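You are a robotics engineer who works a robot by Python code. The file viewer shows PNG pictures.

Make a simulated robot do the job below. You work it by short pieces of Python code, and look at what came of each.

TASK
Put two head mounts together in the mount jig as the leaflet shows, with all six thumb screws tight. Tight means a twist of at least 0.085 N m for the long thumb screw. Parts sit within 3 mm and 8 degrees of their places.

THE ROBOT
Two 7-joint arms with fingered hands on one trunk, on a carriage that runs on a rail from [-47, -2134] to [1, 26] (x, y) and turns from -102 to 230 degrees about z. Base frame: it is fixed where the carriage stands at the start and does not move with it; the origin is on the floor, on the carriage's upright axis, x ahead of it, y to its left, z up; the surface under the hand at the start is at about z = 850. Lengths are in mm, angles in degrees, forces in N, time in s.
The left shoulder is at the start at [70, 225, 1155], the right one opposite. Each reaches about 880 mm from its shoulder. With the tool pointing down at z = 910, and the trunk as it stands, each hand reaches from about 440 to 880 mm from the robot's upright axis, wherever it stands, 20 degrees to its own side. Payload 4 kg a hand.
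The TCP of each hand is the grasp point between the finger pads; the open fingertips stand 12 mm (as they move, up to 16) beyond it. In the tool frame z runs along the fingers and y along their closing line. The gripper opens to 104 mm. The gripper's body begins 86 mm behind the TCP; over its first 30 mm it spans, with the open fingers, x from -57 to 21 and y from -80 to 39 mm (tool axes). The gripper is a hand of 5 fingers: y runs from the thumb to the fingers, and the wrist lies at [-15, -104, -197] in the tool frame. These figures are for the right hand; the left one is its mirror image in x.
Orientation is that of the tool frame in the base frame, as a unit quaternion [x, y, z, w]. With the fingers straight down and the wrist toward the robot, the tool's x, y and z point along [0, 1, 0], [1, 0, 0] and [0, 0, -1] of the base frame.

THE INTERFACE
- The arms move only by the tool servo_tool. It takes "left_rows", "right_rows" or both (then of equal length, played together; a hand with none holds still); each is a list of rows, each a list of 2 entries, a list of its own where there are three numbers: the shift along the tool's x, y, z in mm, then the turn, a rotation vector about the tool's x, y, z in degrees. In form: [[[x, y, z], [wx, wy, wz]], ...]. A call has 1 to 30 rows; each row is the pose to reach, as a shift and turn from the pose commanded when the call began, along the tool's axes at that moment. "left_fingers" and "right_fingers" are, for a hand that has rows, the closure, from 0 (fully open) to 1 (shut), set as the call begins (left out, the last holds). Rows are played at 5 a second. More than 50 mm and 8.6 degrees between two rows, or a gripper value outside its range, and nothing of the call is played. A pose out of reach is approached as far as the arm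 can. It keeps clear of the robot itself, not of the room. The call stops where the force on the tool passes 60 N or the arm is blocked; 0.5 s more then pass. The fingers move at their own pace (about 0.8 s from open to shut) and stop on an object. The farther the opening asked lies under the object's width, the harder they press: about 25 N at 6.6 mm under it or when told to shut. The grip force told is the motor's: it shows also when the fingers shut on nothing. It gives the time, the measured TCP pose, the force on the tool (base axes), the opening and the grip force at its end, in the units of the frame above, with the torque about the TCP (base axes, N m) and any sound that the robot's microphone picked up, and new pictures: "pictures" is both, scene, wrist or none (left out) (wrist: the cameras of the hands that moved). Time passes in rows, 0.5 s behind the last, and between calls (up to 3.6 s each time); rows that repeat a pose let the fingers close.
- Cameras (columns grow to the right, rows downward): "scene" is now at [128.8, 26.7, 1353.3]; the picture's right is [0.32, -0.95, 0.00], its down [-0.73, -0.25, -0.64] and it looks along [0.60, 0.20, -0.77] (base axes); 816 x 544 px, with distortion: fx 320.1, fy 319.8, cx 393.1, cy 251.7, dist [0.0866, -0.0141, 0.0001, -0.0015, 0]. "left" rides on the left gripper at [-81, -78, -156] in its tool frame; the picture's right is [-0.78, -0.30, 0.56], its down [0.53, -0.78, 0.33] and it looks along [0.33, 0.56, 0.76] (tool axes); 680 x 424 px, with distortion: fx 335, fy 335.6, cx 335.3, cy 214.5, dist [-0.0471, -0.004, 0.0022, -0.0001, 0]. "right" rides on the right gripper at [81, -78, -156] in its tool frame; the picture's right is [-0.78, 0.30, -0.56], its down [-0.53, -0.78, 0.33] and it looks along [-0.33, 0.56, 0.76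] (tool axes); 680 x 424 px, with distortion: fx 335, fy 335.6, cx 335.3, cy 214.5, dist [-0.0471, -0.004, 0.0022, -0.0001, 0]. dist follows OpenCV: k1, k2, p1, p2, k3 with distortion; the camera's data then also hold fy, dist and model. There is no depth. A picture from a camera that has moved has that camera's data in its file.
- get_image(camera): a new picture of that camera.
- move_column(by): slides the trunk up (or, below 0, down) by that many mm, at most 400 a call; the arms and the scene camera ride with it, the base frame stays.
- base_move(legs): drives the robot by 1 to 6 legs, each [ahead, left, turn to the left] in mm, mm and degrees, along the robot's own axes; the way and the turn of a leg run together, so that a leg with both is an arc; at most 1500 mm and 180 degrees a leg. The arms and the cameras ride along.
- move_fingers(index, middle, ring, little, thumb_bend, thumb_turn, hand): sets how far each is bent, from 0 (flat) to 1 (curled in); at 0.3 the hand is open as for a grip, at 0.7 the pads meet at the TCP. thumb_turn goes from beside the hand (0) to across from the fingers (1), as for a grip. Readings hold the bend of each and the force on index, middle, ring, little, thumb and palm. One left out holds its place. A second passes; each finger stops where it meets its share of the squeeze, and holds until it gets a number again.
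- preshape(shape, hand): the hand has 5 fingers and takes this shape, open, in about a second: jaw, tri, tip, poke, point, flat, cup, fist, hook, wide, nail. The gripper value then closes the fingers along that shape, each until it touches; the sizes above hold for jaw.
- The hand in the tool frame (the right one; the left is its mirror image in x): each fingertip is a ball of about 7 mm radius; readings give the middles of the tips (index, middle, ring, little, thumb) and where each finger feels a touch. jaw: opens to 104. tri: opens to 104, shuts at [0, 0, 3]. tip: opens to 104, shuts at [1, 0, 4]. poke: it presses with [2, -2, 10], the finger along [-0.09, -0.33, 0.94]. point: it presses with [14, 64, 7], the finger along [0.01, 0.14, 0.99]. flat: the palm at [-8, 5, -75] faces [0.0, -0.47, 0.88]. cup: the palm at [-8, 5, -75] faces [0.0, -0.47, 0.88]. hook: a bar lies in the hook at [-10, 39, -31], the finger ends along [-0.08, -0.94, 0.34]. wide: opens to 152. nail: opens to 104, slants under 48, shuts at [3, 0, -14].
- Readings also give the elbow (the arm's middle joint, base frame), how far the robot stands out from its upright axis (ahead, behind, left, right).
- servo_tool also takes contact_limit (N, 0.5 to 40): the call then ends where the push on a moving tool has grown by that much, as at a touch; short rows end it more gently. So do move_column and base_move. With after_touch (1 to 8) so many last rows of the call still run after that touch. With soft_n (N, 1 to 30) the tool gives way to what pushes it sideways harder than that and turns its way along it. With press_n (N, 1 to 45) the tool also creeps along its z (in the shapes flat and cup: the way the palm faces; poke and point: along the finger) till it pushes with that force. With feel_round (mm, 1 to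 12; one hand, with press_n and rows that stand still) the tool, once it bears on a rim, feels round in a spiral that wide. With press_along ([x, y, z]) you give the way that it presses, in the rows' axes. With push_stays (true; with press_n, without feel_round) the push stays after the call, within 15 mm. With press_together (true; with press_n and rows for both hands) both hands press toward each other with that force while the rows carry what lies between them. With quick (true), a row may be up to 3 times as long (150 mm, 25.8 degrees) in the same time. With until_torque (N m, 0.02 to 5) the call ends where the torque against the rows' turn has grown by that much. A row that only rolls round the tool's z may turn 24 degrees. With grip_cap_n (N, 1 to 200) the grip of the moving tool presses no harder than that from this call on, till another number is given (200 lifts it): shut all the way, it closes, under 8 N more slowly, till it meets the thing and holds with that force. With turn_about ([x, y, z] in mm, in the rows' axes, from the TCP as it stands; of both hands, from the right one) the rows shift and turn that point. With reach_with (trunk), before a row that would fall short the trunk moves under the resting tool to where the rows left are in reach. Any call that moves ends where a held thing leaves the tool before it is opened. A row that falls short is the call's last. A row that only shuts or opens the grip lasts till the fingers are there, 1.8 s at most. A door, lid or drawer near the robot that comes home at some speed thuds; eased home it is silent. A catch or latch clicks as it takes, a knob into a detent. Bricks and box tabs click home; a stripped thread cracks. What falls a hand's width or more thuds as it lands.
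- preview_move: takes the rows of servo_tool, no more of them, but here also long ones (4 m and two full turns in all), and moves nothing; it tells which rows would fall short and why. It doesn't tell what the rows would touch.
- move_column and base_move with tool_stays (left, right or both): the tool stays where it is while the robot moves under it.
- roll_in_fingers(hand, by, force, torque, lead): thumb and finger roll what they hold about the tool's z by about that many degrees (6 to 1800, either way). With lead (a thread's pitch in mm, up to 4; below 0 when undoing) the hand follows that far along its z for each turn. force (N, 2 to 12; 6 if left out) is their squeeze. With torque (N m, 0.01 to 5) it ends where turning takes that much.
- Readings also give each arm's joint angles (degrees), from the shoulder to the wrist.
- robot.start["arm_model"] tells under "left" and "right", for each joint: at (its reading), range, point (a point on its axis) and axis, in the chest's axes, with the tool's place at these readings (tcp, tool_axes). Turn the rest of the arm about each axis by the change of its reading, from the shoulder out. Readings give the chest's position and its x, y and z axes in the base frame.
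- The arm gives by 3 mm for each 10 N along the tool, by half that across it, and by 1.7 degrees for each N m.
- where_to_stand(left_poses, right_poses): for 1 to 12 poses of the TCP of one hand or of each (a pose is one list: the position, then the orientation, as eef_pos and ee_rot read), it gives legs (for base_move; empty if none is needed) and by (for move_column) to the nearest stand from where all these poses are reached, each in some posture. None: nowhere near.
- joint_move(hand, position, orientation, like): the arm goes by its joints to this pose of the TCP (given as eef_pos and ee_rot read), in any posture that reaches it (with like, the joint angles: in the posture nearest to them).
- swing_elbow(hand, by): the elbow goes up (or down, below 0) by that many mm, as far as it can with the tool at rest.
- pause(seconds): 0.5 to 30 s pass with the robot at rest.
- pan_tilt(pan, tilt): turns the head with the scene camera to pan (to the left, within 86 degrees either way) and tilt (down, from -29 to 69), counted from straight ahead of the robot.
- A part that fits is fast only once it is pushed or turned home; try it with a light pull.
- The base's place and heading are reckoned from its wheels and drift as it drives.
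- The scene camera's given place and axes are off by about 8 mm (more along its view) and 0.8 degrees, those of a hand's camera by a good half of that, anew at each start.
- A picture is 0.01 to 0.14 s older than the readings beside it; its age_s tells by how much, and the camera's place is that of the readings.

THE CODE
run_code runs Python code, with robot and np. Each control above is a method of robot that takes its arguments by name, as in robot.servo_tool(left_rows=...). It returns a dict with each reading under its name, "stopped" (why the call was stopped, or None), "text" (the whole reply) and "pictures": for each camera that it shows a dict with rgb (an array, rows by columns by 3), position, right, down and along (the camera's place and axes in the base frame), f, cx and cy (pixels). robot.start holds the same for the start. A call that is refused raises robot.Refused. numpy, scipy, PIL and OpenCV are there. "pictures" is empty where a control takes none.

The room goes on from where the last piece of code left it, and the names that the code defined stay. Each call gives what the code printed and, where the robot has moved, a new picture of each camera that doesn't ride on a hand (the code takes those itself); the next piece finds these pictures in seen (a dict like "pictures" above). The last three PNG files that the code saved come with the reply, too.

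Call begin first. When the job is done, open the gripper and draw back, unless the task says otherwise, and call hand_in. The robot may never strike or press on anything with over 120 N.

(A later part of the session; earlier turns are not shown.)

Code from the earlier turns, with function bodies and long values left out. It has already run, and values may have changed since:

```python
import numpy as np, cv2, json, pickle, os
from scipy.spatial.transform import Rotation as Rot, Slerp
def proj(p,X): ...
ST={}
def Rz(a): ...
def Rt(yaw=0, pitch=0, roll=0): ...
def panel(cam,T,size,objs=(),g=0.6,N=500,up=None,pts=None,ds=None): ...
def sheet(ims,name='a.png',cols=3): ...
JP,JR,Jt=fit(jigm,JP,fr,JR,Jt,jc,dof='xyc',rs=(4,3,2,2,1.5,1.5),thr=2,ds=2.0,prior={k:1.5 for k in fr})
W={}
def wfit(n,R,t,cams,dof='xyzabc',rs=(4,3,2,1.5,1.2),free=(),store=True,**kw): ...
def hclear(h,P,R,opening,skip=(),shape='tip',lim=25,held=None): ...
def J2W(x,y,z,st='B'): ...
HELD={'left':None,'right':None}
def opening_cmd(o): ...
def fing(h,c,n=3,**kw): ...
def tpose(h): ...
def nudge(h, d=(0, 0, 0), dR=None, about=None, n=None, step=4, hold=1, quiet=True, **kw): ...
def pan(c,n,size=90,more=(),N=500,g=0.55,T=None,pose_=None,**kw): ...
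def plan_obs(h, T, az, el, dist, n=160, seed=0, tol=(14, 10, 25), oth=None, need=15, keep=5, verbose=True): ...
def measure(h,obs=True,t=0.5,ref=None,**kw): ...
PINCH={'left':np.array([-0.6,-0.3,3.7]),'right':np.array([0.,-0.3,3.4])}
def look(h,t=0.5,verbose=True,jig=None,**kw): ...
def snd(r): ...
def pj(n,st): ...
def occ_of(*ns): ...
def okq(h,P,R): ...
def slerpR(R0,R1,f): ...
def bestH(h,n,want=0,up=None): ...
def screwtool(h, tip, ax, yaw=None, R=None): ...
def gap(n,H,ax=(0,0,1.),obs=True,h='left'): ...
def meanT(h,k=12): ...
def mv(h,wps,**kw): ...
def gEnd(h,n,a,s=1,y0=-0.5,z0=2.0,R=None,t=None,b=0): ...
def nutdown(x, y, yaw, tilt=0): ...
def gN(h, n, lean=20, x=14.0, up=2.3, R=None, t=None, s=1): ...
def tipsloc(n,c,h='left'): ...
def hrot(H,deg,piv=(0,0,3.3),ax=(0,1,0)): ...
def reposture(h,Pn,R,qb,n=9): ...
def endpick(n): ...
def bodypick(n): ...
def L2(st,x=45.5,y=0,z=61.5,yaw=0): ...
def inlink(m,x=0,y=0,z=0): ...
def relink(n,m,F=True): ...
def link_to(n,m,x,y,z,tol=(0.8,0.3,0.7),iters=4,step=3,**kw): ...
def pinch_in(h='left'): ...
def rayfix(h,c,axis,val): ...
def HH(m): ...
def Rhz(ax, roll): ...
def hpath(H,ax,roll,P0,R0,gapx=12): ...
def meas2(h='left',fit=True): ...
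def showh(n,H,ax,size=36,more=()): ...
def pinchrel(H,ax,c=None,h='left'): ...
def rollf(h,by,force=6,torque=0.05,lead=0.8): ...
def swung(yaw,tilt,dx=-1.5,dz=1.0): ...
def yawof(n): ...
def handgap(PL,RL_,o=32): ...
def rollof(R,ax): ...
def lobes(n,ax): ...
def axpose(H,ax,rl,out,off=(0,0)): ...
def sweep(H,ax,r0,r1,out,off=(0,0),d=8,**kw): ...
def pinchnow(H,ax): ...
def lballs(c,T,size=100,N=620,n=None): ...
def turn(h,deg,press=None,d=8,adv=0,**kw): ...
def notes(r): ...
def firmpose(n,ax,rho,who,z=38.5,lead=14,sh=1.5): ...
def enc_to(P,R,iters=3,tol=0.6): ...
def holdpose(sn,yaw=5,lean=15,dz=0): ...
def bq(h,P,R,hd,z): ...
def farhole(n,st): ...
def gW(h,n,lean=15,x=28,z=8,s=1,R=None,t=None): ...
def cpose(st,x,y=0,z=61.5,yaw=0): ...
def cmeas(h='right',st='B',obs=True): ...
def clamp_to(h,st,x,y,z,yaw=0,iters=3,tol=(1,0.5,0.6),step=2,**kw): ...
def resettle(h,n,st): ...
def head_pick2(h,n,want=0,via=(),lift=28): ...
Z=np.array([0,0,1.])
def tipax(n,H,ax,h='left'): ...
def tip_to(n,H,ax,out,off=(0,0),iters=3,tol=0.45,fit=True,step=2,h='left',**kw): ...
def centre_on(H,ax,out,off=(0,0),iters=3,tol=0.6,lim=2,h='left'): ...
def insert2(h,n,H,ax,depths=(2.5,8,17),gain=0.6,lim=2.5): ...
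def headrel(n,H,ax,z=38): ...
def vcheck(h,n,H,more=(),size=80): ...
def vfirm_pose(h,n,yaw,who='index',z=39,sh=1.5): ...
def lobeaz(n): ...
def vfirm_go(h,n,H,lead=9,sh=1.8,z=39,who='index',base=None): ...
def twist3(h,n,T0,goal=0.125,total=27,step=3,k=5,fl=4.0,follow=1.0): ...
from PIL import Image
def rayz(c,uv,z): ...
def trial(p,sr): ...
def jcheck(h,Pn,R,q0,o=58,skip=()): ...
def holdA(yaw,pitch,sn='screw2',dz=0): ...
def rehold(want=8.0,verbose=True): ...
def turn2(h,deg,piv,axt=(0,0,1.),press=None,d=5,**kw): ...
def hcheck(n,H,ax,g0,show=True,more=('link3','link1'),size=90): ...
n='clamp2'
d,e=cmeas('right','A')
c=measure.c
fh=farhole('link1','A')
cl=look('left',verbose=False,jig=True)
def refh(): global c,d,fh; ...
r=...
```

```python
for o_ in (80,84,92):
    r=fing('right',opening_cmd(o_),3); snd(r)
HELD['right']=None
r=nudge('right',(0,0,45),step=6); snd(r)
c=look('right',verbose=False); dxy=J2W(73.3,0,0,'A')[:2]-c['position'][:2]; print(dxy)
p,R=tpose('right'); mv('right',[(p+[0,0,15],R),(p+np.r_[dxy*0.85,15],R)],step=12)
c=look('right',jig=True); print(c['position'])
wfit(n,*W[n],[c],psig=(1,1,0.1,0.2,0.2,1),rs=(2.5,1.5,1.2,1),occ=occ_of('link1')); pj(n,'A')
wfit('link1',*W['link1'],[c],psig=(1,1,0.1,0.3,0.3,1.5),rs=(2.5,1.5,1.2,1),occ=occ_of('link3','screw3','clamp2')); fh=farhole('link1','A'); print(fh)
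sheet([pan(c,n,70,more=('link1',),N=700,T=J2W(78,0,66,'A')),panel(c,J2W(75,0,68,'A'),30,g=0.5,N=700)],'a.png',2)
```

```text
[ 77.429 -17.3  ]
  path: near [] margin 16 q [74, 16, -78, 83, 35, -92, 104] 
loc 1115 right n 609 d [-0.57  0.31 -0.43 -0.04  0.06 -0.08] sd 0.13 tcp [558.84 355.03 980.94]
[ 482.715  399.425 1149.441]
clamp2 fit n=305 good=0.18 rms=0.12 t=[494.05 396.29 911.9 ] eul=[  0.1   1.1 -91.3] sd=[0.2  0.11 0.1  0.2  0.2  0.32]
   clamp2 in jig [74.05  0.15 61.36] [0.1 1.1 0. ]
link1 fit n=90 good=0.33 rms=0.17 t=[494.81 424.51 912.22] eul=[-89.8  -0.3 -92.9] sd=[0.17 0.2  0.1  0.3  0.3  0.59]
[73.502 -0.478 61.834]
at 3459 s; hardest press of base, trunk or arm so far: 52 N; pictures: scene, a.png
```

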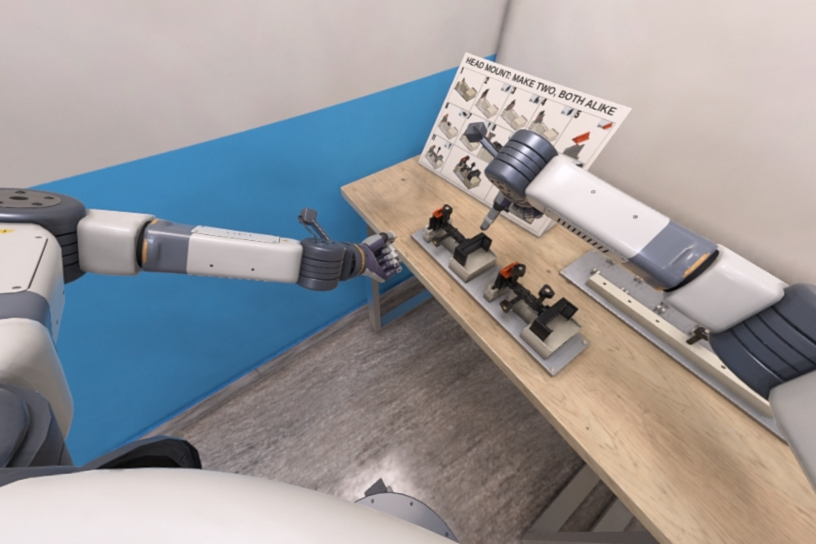

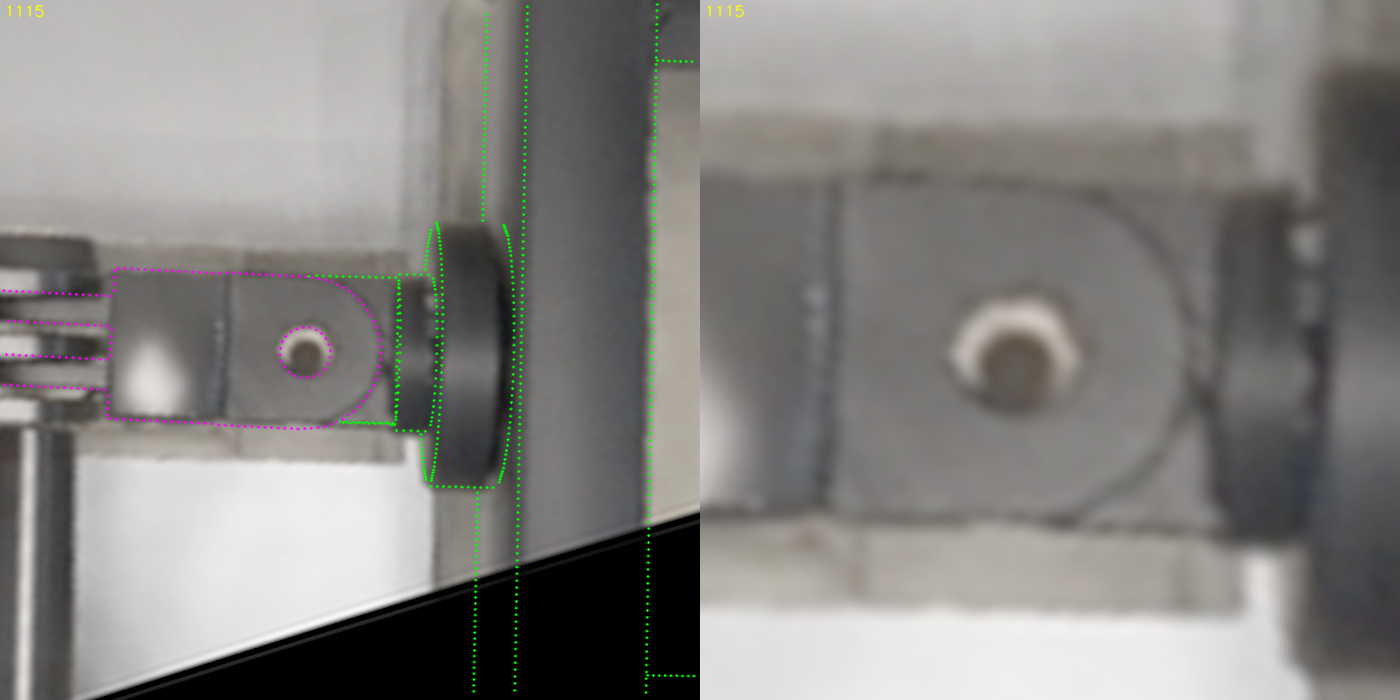

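```python
HA3=J2W(73.6,-0.3,69.4,'A'); n='screw4'
for yaw in (10,25,40,55,70): print(yaw,okq('right',HA3+[0,0,45],Rt(yaw)),okq('right',W[n][1]+[0,0,42],Rt(yaw+20)))
k,fl=bestH('right',n,60)
head_pick2('right',n,want=60,via=[(np.array([600,300,1030.]),Rt(20,5)),(np.array([630,120,1030.]),Rt(45,0))])
```

```text
10 (27, [86, 4, -98, 74, 51, -87, 100]) (35, [49, 73, -63, 109, 48, -55, 50])
25 (31, [86, 8, -97, 79, 50, -79, 89]) (39, [50, 75, -64, 105, 61, -46, 27])
40 (36, [85, 13, -97, 83, 51, -69, 75]) (44, [52, 75, -66, 100, 79, -43, 0])
55 (39, [86, 16, -98, 83, 56, -59, 60]) (50, [53, 73, -64, 94, 96, -46, -28])
70 (41, [88, 18, -100, 82, 66, -48, 41]) (57, [53, 70, -62, 87, 106, -56, -50])
  head pinch yaw 69.5 thumb on lobe
  head pinch yaw 69.5 thumb on lobe
  path: near [] margin 22 q [58, 76, -67, 98, 91, -47, -17] 
loc 1116 right n 722 d [-0.45 -0.2  -0.41 -0.06  0.03 -0.02] sd 0.07 tcp [662.97   6.05 948.01]
screw4 fit n=111 good=0.54 rms=0.16 t=[661.59   5.81 880.69] eul=[-0.  -0.2  6.9] sd=[0.22 0.18 0.1  0.27 0.31 1.82]
  head pinch yaw 66.9 thumb on lobe
   servo 1117 n 614 err [ 1.53  0.29 -4.76] 0.29
   servo 1118 n 590 err [-0.31 -1.02 -0.14] 0.44
   servo 1119 n 578 err [-0.54  0.85  1.06] 0.28
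   servo 1120 n 589 err [ 0.27  0.3  -0.01] 0.28
   grip 10 [4.4, 0.1, 0.1, 0.0, 4.2, 0.0] 18.4 [0.02, 0.04, 0.02] [[1.8, 14.5, 4.3], [-1.1, -18.0, 3.3]]
   grip 14 [6.0, 0.0, 0.0, 0.0, 5.8, 0.1] 17.8 [-0.13, 0.09, -0.17] [[1.8, 14.5, 4.3], [-1.1, -18.0, 3.3]]
hfit screw4 good 0.51 pinch in part [-0.85 -1.2  38.01] change rot [1.2 0.6 0.1] pos [ 0.01 -0.16  0.02] sd [0.21 0.24 0.28 0.45 0.41 2.04] {}
[6.1, 0.1, 0.0, 0.0, 5.8, 0.0]
at 3480 s; hardest press of base, trunk or arm so far: 52 N; pictures: scene, a.png
```

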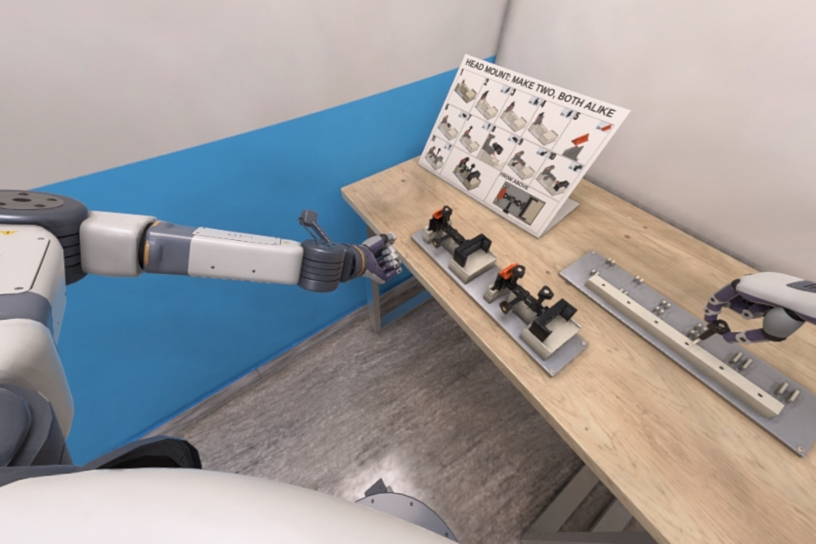

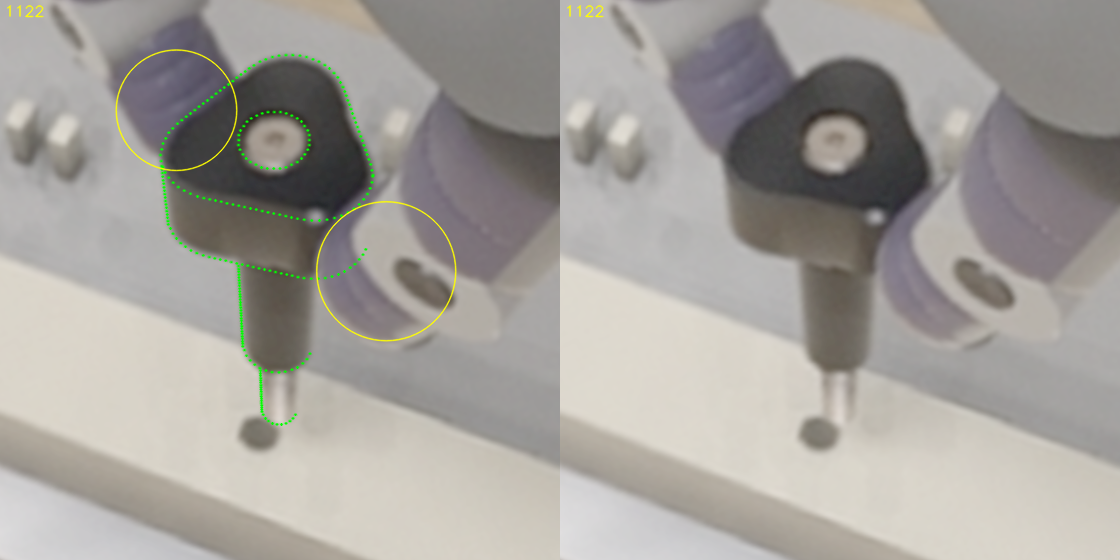

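```python
h='right'
PF,PR=screwtool(h,HA3-[0,0,18],[0,0,1],42); print(okq(h,PF,PR),hclear(h,PF,PR,32,skip=(n,))[:3])
OTH=[(PF,PR),(PF+[0,0,40],PR),(PF,Rz(25)@PR),(PF,Rz(-35)@PR)]
o=plan_obs('left',HA3+[0,0,18],-40,22,250,tol=(15,8,30),oth=OTH,n=400)
p0,R0=tpose(h); hi=PF[2]+85
mv(h,[(np.r_[p0[:2],hi-20],R0),(np.array([600,200,hi]),slerpR(R0,PR,0.6)),(PF+[0,0,85],PR),(PF+[0,0,36],PR)],step=22)
print(ST['right_finger forces'],ST['left_joint angles'])
```

```text
(36, [85, 13, -97, 84, 48, -68, 75]) [(18.4, 'thumb', 'clamp2'), (20.2, 'index', 'screw2'), (20.3, 'index2', 'screw2')]
  obs 1.82 [485. 525. 929.] [60, 33, -62, 57, 121, -50, -84] 43 ((-36, 22, 231), array([426.,  92.]), 63) of 92
  obs 1.85 [448. 544. 932.] [67, 36, -70, 69, 93, -60, -84] 55 ((-35, 25, 261), array([266.,  74.]), 31) of 92
  path: near [] margin 36 q [81, 14, -86, 85, 46, -76, 69] 
[5.9, 0.0, 0.0, 0.0, 5.4, 0.0] [64.5, 57.1, -98.4, 115.8, 7.5, -36.5, -125.0]
at 3486 s; hardest press of base, trunk or arm so far: 52 N; pictures: scene
```

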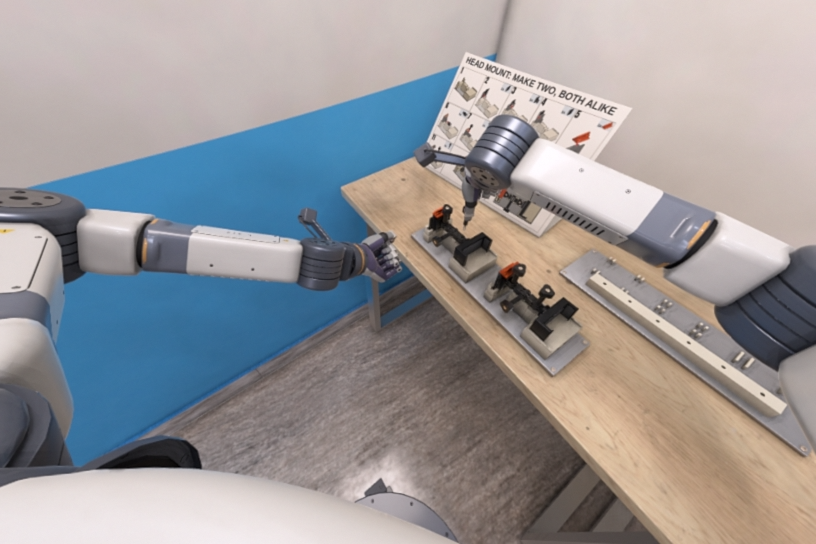

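```python
meas2(h); tipax(n,HA3,Z,h); co=measure.co
print(proj(co,np.array([HA3,HA3+Z*45,HA3+Z*75])).round())
Image.fromarray(co['rgb']).save('b.png')
showh(n,HA3,Z,more=('clamp2','link1'))
```

```text
tip (side,up,out) [-1.4   3.6  18.35] tilt deg [-0.7 -1.2] F [-0.   0.4  0. ]
[[364. 335.]
 [394. 382.]
 [418. 418.]]
at 3487 s; hardest press of base, trunk or arm so far: 52 N; pictures: scene, b.png, a.png
```

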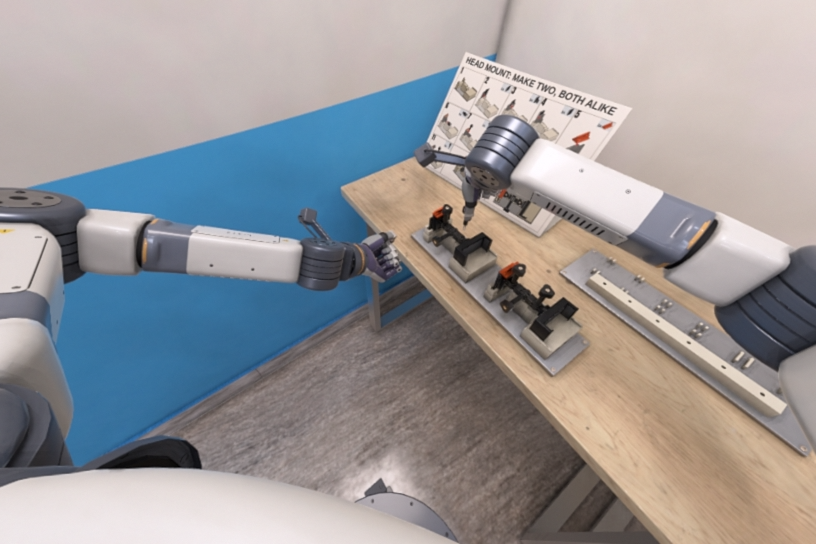

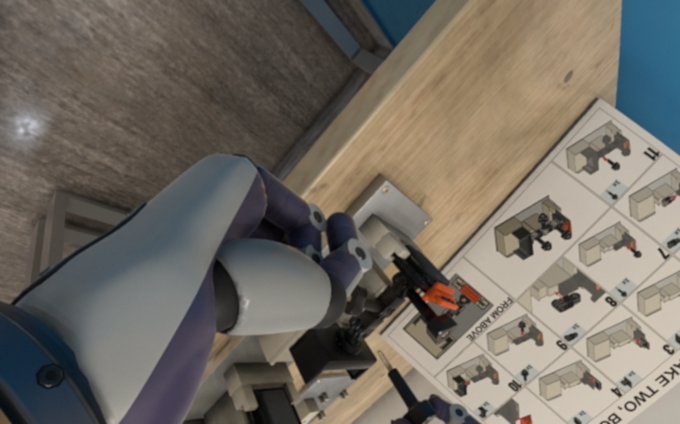

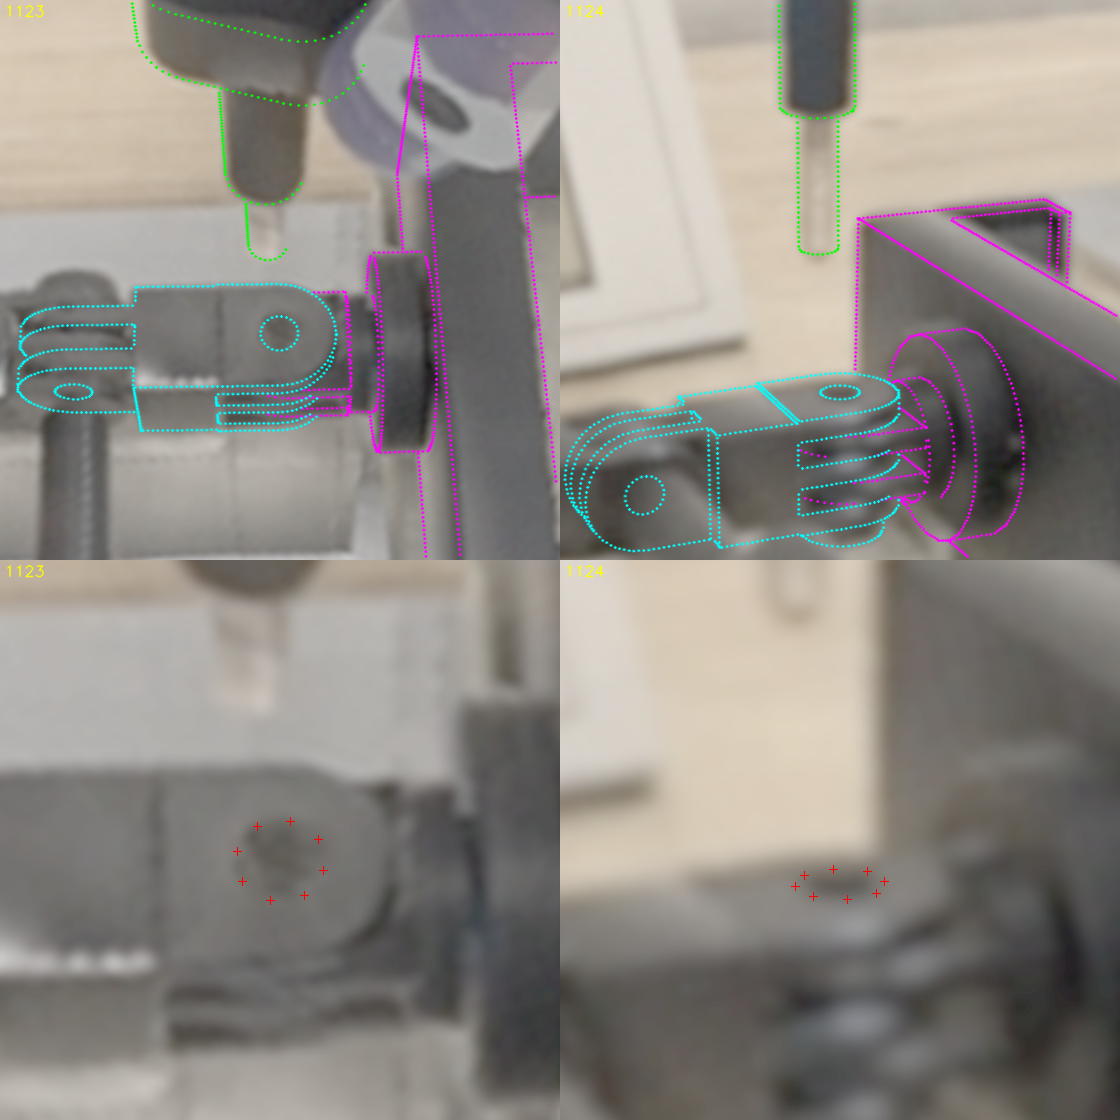

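```python
r=tip_to(n,HA3,Z,3.5,h='right',contact_limit=2.5,tol=0.6,iters=4); print(r and r['stopped'])
showh(n,HA3,Z,more=('clamp2','link1'))
```

```text
tip (side,up,out) [-2.25  2.92 18.24] tilt deg [ 0.1 -0.7] F [-0.3  0.1 -0.4]
   tip (side,up,out) [-1.08 -0.01  3.5 ] tilt deg [ 0.1 -0.3] F [ 0.3  0.2 -0.2]
   tip (side,up,out) [2.45 0.53 3.66] tilt deg [-1.3 -1.1] F [-0.   0.  -0.1]
   tip (side,up,out) [-0.59 -0.35  3.47] tilt deg [0.3 0.4] F [-0.3  0.1 -0.4]
   tip (side,up,out) [-0.61 -0.43  3.53] tilt deg [0.4 0.4] F [0.1 0.1 0.1]
None
at 3494 s; hardest press of base, trunk or arm so far: 52 N; pictures: scene, a.png
```

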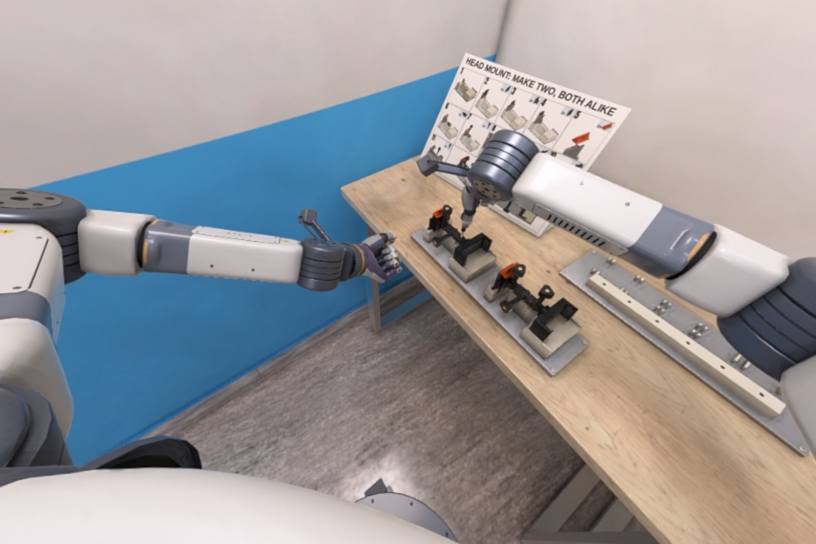

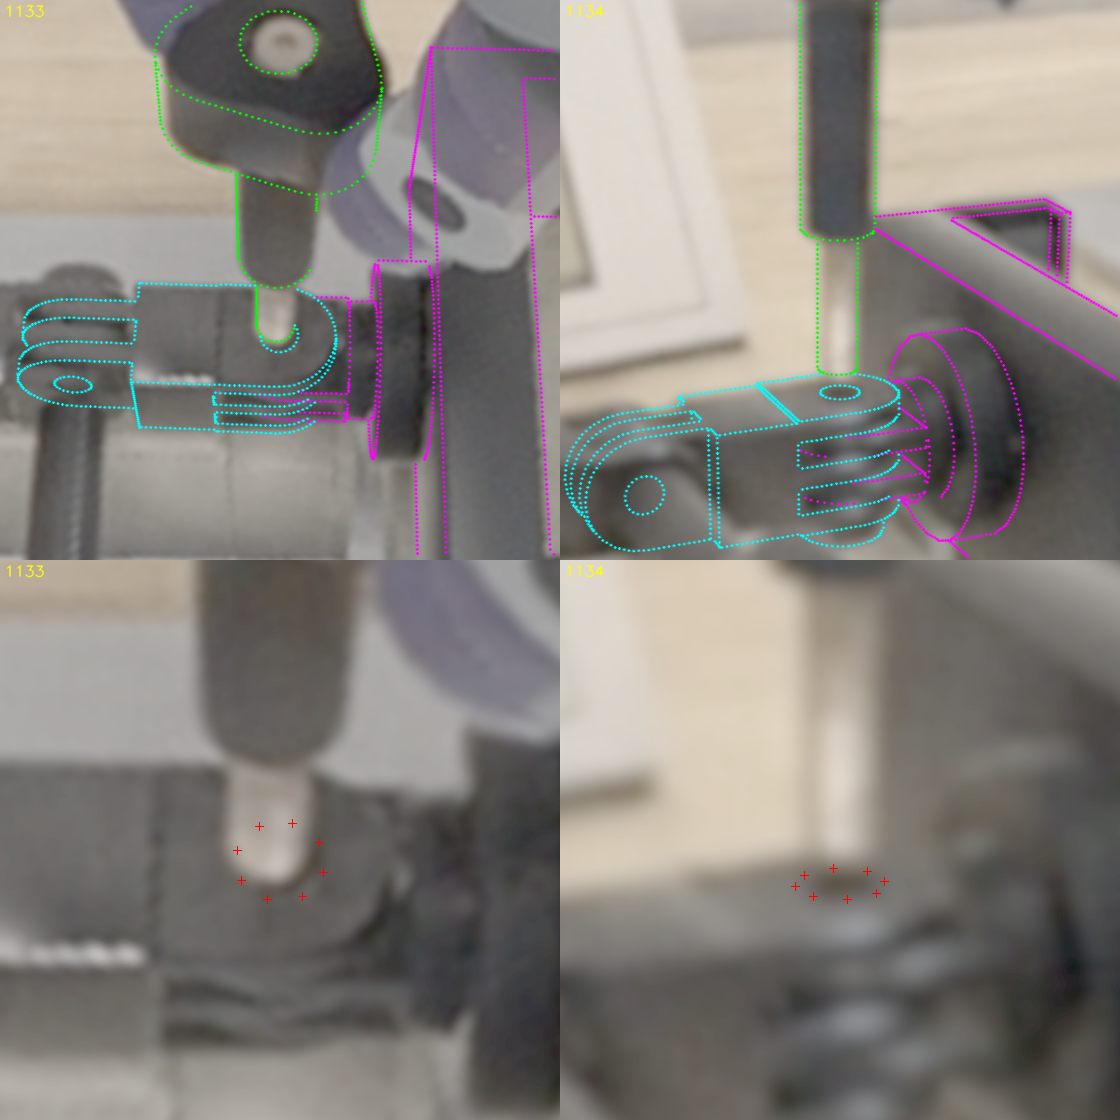

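```python
d=insert2('right',n,HA3,Z,gain=0.5)
print(ST['right_mean force'],ST['right_finger forces'])
showh(n,HA3,Z,more=('clamp2','link1'))
```

```text
tip (side,up,out) [-0.61 -0.43  3.53] tilt deg [0.4 0.4] F [0.1 0.1 0.1]
   tip (side,up,out) [ 0.47  0.   -3.16] tilt deg [0.6 0.4] F [-0.2  0.3 -0.1]
   tip (side,up,out) [ 0.56 -0.42 -7.63] tilt deg [0.6 0.7] F [-0.2  0.1 -0.2]
t=3502.2 stop=stopped in row 13 (right hand): the force on the tool changed by as much as was asked | right p=[493.3, 395.6, 963.6] F=[0.6, -0.2, 1.6] T=[-0.01, -0.01, -0.01] open=12.7 grip=10.9 ff=[9.5, 0.0, 0.1, 0.1, 9.2, 0.0]
   hardest press of base, trunk or arm so far: 52 N
   !! ["stopped in row 13 (right hand): the force on the tool changed by as much as was asked; the commanded pose now lies on the row's line, as far along as the tool got"]
hfit screw4 good 0.19 pinch in part [-1.26 -0.51 37.8 ] change rot [ 1.2 -1.6  1.3] pos [-0.69 -0.4  -0.23] sd [0.35 0.25 0.24 0.57 1.08 3.44] {}
   stopped
   tip (side,up,out) [  0.85  -1.37 -14.63] tilt deg [-0.5  1.2] F [ 0.  -0.2  1.5]
[-0.18, -0.04, 1.53] [3.3, 0.0, 0.2, 0.0, 2.8, 0.0]
at 3503 s; hardest press of base, trunk or arm so far: 52 N; pictures: scene, a.png
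```

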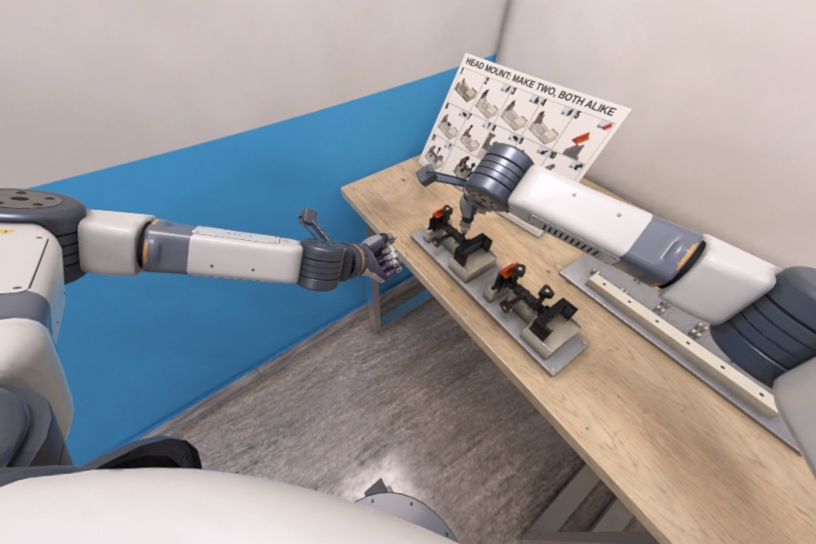

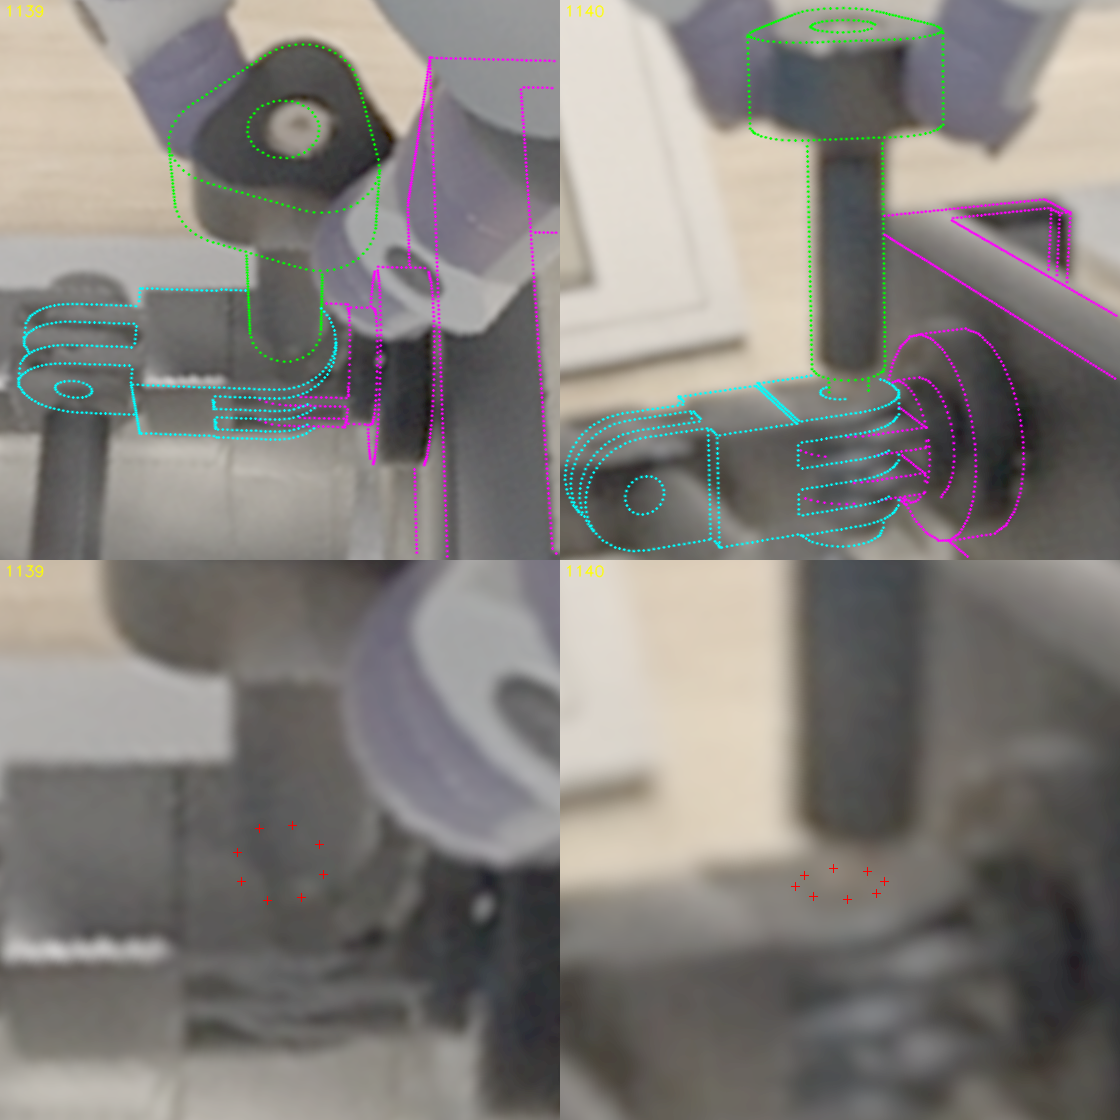

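```python
r=fing('right',opening_cmd(30),5,grip_cap_n=10); snd(r); HELD['right']=None
W[n]=(W[n][0],HA3+Z*3.4)
gap(n,HA3,h='right'); d=headrel(n,HA3,Z)
cl=centre_on(HA3,Z,d[2]+0.3,off=d[:2],h='right')
d=vcheck('right',n,HA3,('link1','clamp2','screw2'),size=130)
```

```text
screw4 score 0.47 shoulder [493.96 395.98 923.23] axis [ 0.005 -0.022  1.   ] lobe az 115.4
   gap (jig axes) [0.77 0.37 3.29]
   head (side,up,out) [ 1.59  0.56 41.28] gap 3.29
   pinch (side,up,out) [ 0.72 -1.66 40.61] tool tilt [1.7 0. ]
   pinch (side,up,out) [ 1.01  0.6  41.68] tool tilt [ 1.7 -0. ]
screw4 score 0.45 shoulder [494.2  395.8  923.05] axis [ 0.004 -0.016  1.   ] lobe az 115.7
   gap (jig axes) [0.95 0.62 3.11]
   head (side,up,out) [ 1.57  0.78 41.1 ] gap 3.11
   pinch (side,up,out) [ 1.02  0.56 41.65] tool tilt [1.7 0. ]
at 3507 s; hardest press of base, trunk or arm so far: 52 N; pictures: scene, a.png
```

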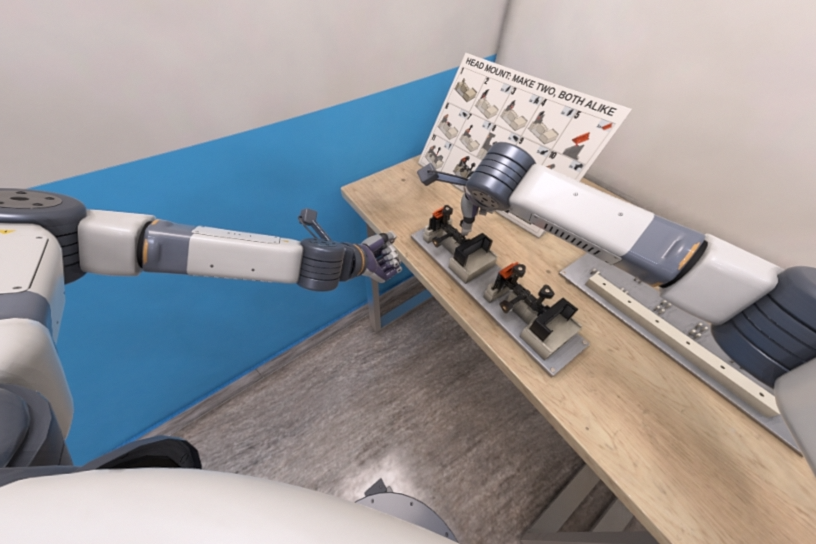

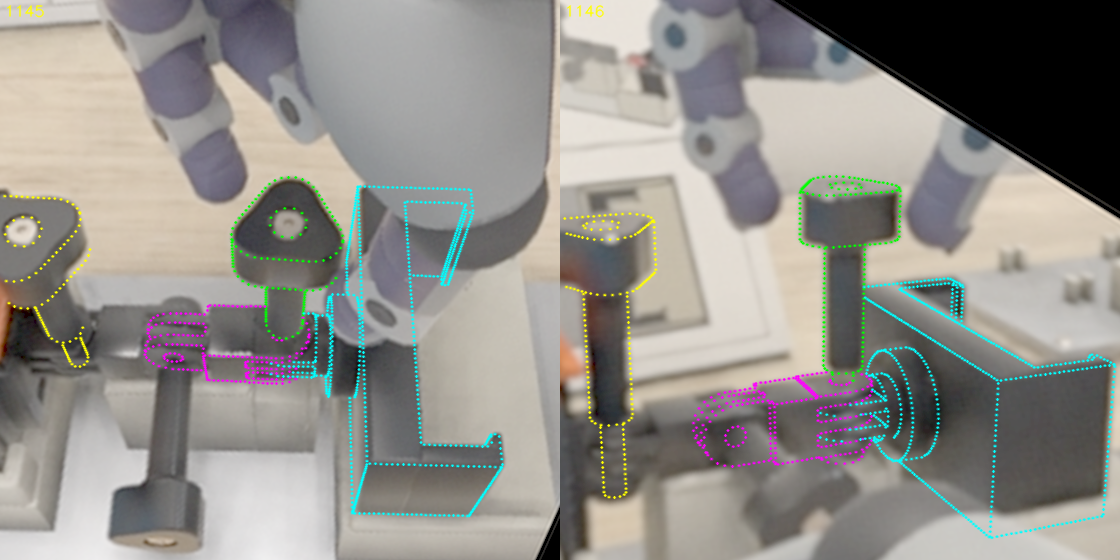

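```python
p,R=tpose(h); cl=measure.c; dR=Rot.from_rotvec(np.cross(-cl['tR'][:,2],Z)).as_matrix()
r=nudge(h,(0,0,0),dR,about=p+R@PINCH[h],n=2)
cl=centre_on(HA3,Z,41.2,off=(1.2,0.5),h=h,tol=0.7,iters=2)
r=rollf(h,360); notes(r)
d=vcheck(h,n,HA3,('link1','clamp2'))
```

```text
pinch (side,up,out) [ 0.38  0.33 41.5 ] tool tilt [0.3 0.1]
   pinch (side,up,out) [ 1.85  0.58 41.42] tool tilt [0.3 0.1]
time: 3532.2 | right_eef_pos: [494.6, 395.2, 965.1] | right_mean force: [-0.01, 0.03, 0.03] | right_opening: 22.6 | right_joint angles: [73.1, 13.1, -80.0, 83.2, 39.9, -76.5, 64.8] | fingers rolled: 363.0 | strokes: 10
screw4 score 0.3 shoulder [493.64 395.46 922.09] axis [-0.024 -0.011  1.   ] lobe az 66.4
   gap (jig axes) [1.29 0.07 2.15]
   head (side,up,out) [ 1.73 -0.81 40.13] gap 2.15
   pinch (side,up,out) [ 2.03  0.39 41.33] tool tilt [0.3 0.1]
at 3533 s; hardest press of base, trunk or arm so far: 52 N; pictures: scene, a.png
```

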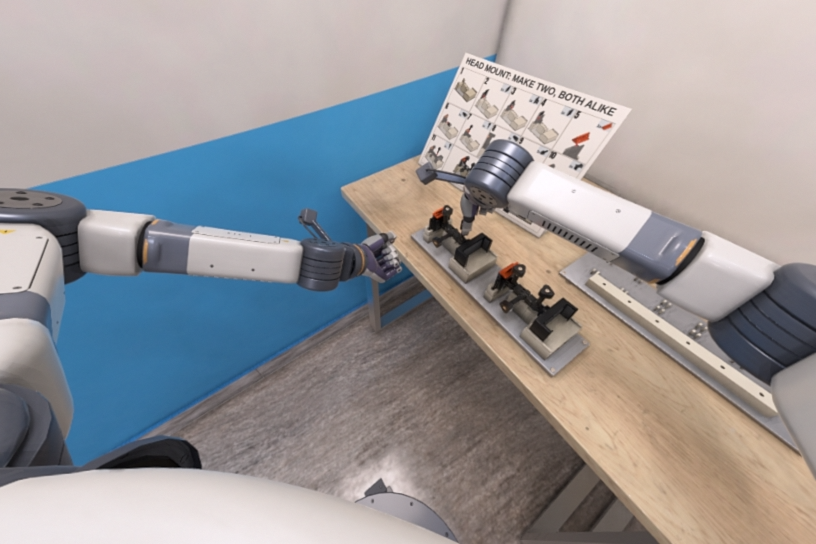

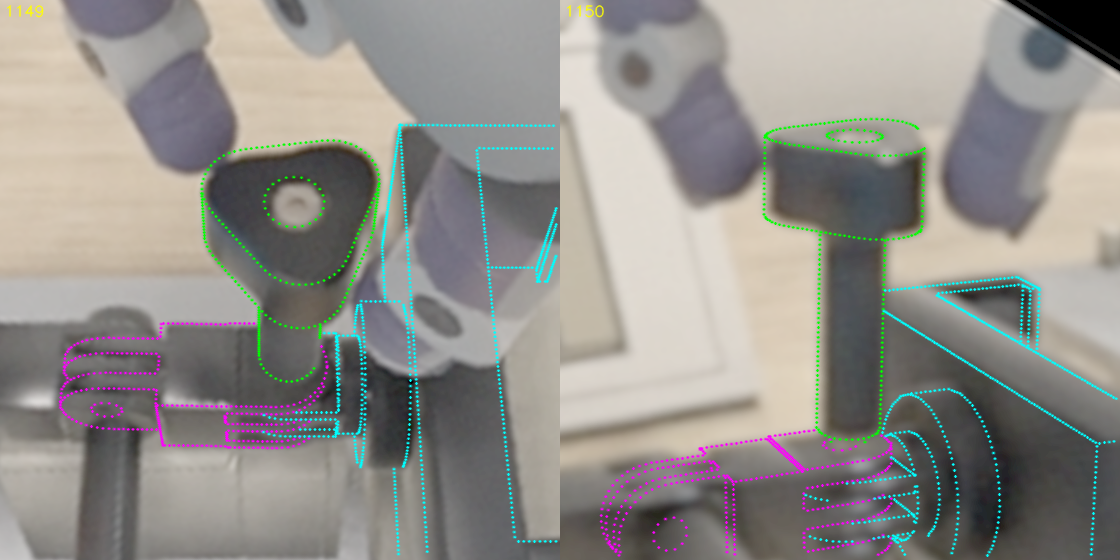

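```python
cl=centre_on(HA3,Z,40.2,off=(1.3,-0.2),h=h,tol=0.7,iters=2)
r=rollf(h,540); notes(r)
d=vcheck(h,n,HA3,('link1','clamp2'))
if not r['stopped']:
    cl=centre_on(HA3,Z,d[2]+0.3,off=d[:2],h=h,tol=0.9,iters=2)
    r=rollf(h,600); notes(r)
    d=vcheck(h,n,HA3,('link1','clamp2'))
```

```text
pinch (side,up,out) [ 2.05  0.37 41.32] tool tilt [0.3 0.1]
   pinch (side,up,out) [ 1.45 -0.43 39.06] tool tilt [0.3 0.1]
time: 3562.6 | right_eef_pos: [492.9, 397.7, 962.6] | right_mean force: [0.08, -0.16, 0.15] | right_opening: 22.9 | right_joint angles: [72.9, 12.9, -80.1, 83.0, 39.6, -76.3, 65.0] | fingers rolled: 540.0 | strokes: 13
screw4 score 0.3 shoulder [493.53 395.14 921.29] axis [0.01  0.016 1.   ] lobe az 111.0
   gap (jig axes) [ 1.62 -0.03  1.34]
   head (side,up,out) [ 1.    0.34 39.34] gap 1.34
   pinch (side,up,out) [ 1.04 -0.52 38.59] tool tilt [0.3 0.1]
   pinch (side,up,out) [ 1.05 -0.52 38.56] tool tilt [0.3 0.1]
time: 3590.2 | right_eef_pos: [493.7, 395.7, 960.5] | right_mean force: [-0.04, -0.05, -0.11] | right_opening: 23.3 | right_joint angles: [72.8, 12.9, -80.1, 82.9, 39.6, -76.2, 65.0] | fingers rolled: 535.0 | strokes: 12 | stopped: the twist at the wrist rose to the torque asked for
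   !! ['stopped: the twist at the wrist rose to the torque asked for']
screw4 score 0.28 shoulder [493.33 396.25 920.  ] axis [-0.015  0.001  1.   ] lobe az 4.6
   gap (jig axes) [ 0.51 -0.25  0.05]
   head (side,up,out) [ 0.47 -0.82 38.05] gap 0.05
   pinch (side,up,out) [ 1.26 -0.3  37.59] tool tilt [0.3 0.1]
at 3591 s; hardest press of base, trunk or arm so far: 52 N; pictures: scene, a.png
```

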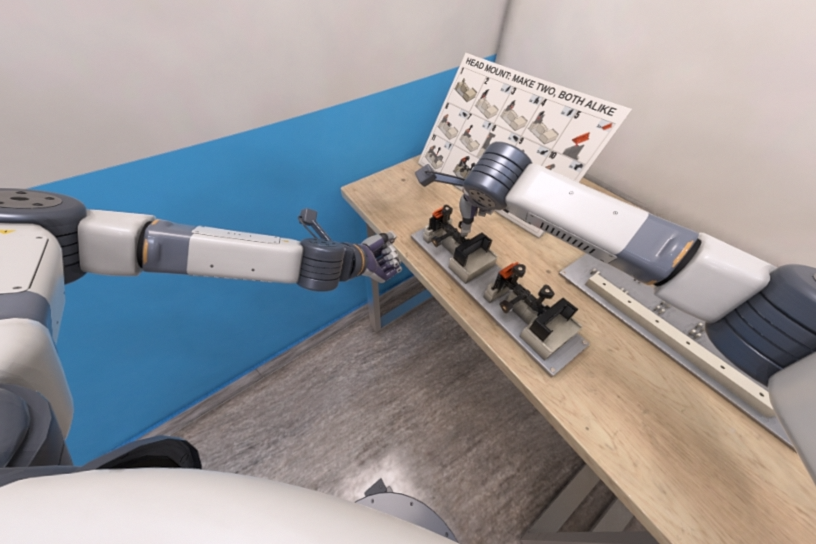

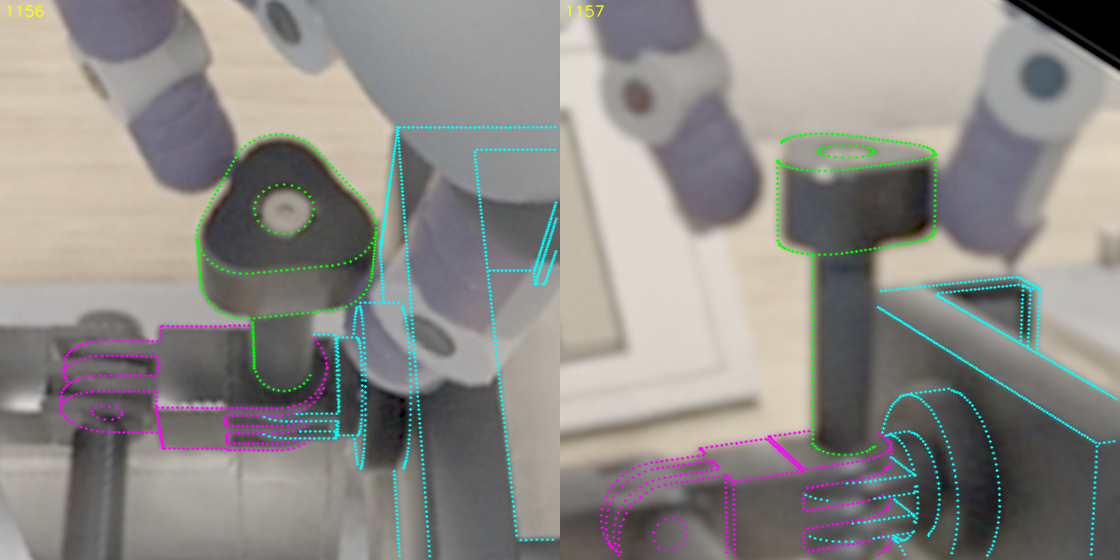

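```python
r=fing(h,opening_cmd(30),5,grip_cap_n=10)
cl=vfirm_go(h,n,HA3,base=15)
d=vcheck(h,n,HA3,('link1',))
print(ST['right_joint angles'])
```

```text
yaw 13.6 (27, [85, 4, -97, 75, 50, -85, 98]) [(23.4, 'thumb', 'clamp2')]
   pinch (side,up,out) [ 1.26 -0.26 37.56] tool tilt [0.3 0.1]
   pinch (side,up,out) [ 0.67 -1.09 38.6 ] tool tilt [0.3 0.1]
want [-1.27 -1.29 39.05]
   pinch (side,up,out) [ 0.44  0.39 38.42] tool tilt [-0.2 -0.2]
   pinch (side,up,out) [-0.74 -1.38 38.47] tool tilt [-0.2 -0.1]
yaw now 13.7
screw4 score 0.24 shoulder [493.26 396.76 920.1 ] axis [-0.003  0.003  1.   ] lobe az 12.2
   gap (jig axes) [ 0.   -0.34  0.16]
   head (side,up,out) [-0.09 -0.46 38.16] gap 0.16
   pinch (side,up,out) [-0.74 -1.42 38.48] tool tilt [-0.2 -0.1]
[72.5, 3.8, -79.4, 74.9, 33.5, -93.9, 87.8]
at 3598 s; hardest press of base, trunk or arm so far: 52 N; pictures: scene, a.png
```

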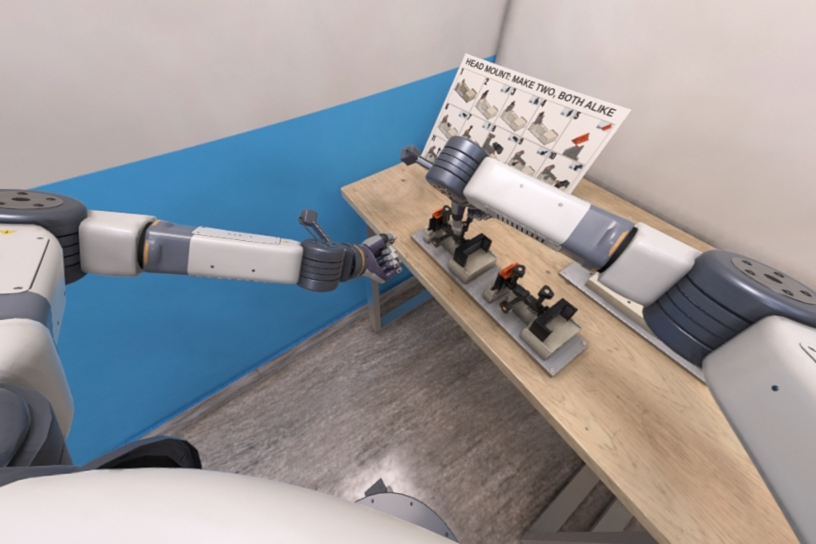

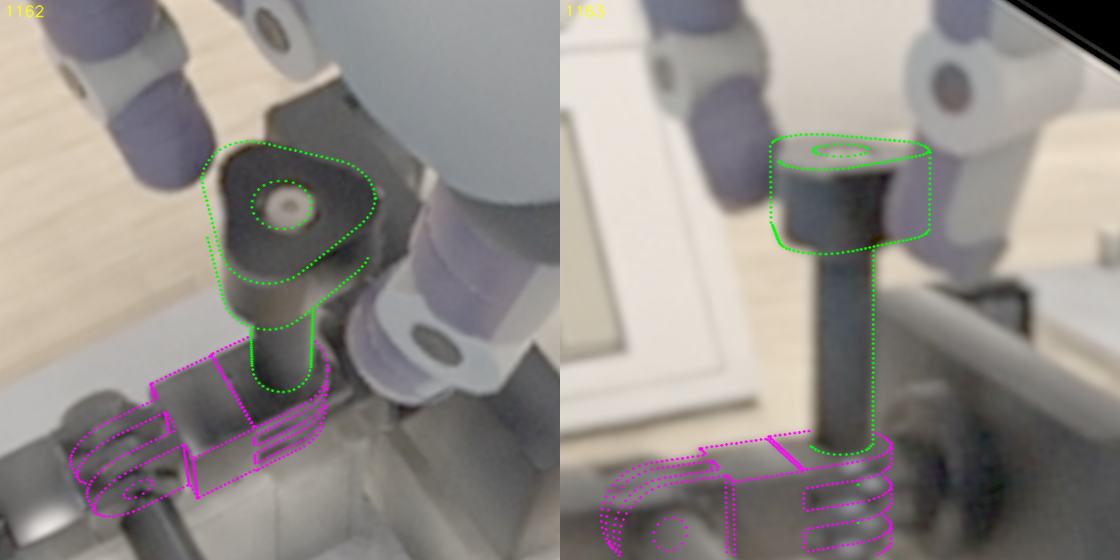

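```python
W[n]=(Rz(4.6),HA3+JR@np.array([0.4,-0.4,0.1]))
T0=meanT(h,12); print(T0[0].round(3),T0[1].round(2))
r=fing(h,opening_cmd(11),8,grip_cap_n=14); snd(r); print(ST[h+'_finger forces'],ST[h+'_opening'],ST[h+'_mean force'],[ST[h+'_fingertips'][i] for i in (0,4)])
if ST[h+'_opening']>15.3 and np.linalg.norm(ST[h+'_mean force'])<2.5:
    r=fing(h,opening_cmd(9),6,grip_cap_n=18); snd(r); print(ST[h+'_finger forces'],ST[h+'_opening'],ST[h+'_mean force'],[ST[h+'_fingertips'][i] for i in (0,4)])
    T,F,_=meanT(h,5); print((T-T0[0]).round(3),(F-T0[1]).round(2))
    tq,done=twist3(h,n,T0,goal=0.125,total=15)
    T,F,s=meanT(h,14); print('held',(T-T0[0]).round(3),(F-T0[1]).round(2),s.round(3))
print(ST['right_joint angles'])
cl=look(h,verbose=False); co=look('left',verbose=False,jig=True)
sheet([pan(c,n,110,more=('link1','screw2','clamp2'),N=560,T=HA3+Z*20,g=0.45) for c in (cl,co)],'a.png',2)
```

```text
[-0.008  0.003  0.   ] [-0.02  0.02  0.  ]
[12.2, 0.0, 0.1, 0.0, 12.0, 0.0] 16.1 [0.31, 0.02, 0.17] [[-0.4, 14.4, 3.1], [-0.1, -17.6, 2.4]]
[15.9, 0.1, 0.1, 0.0, 15.6, 0.0] 13.6 [0.58, -0.01, -0.22] [[0.0, 12.5, 4.5], [-0.6, -15.9, 2.7]]
[ 0.012 -0.023 -0.002] [ 0.58  0.05 -0.14]
   turned 3 torque 0.014 F [ 0.8 -0.2  0.2] ff [16.2, 15.5] open 13.6 tips [[1.2, 13.5, 3.9], [-0.6, -15.9, 2.7]]
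   turned 6 torque 0.064 F [ 1.1 -0.6  0.7] ff [16.6, 15.4] open 13.6 tips [[1.2, 13.5, 3.9], [-0.2, -15.5, 2.5]]
   turned 9 torque 0.088 F [0.4 0.6 0.5] ff [18.1, 15.5] open 13.7 tips [[0.7, 12.6, 3.6], [1.9, -16.0, 2.7]]
   turned 12 torque 0.150 F [-0.1  0.6  1.6] ff [18.6, 16.7] open 14.0 tips [[0.7, 12.6, 3.6], [0.7, -15.8, 3.6]]
held [0.03  0.009 0.126] [0.1  0.26 0.56] [0.006 0.006 0.004]
[72.1, -0.2, -78.0, 69.5, 31.9, -100.1, 95.7]
at 3631 s; hardest press of base, trunk or arm so far: 52 N; pictures: scene, a.png
```

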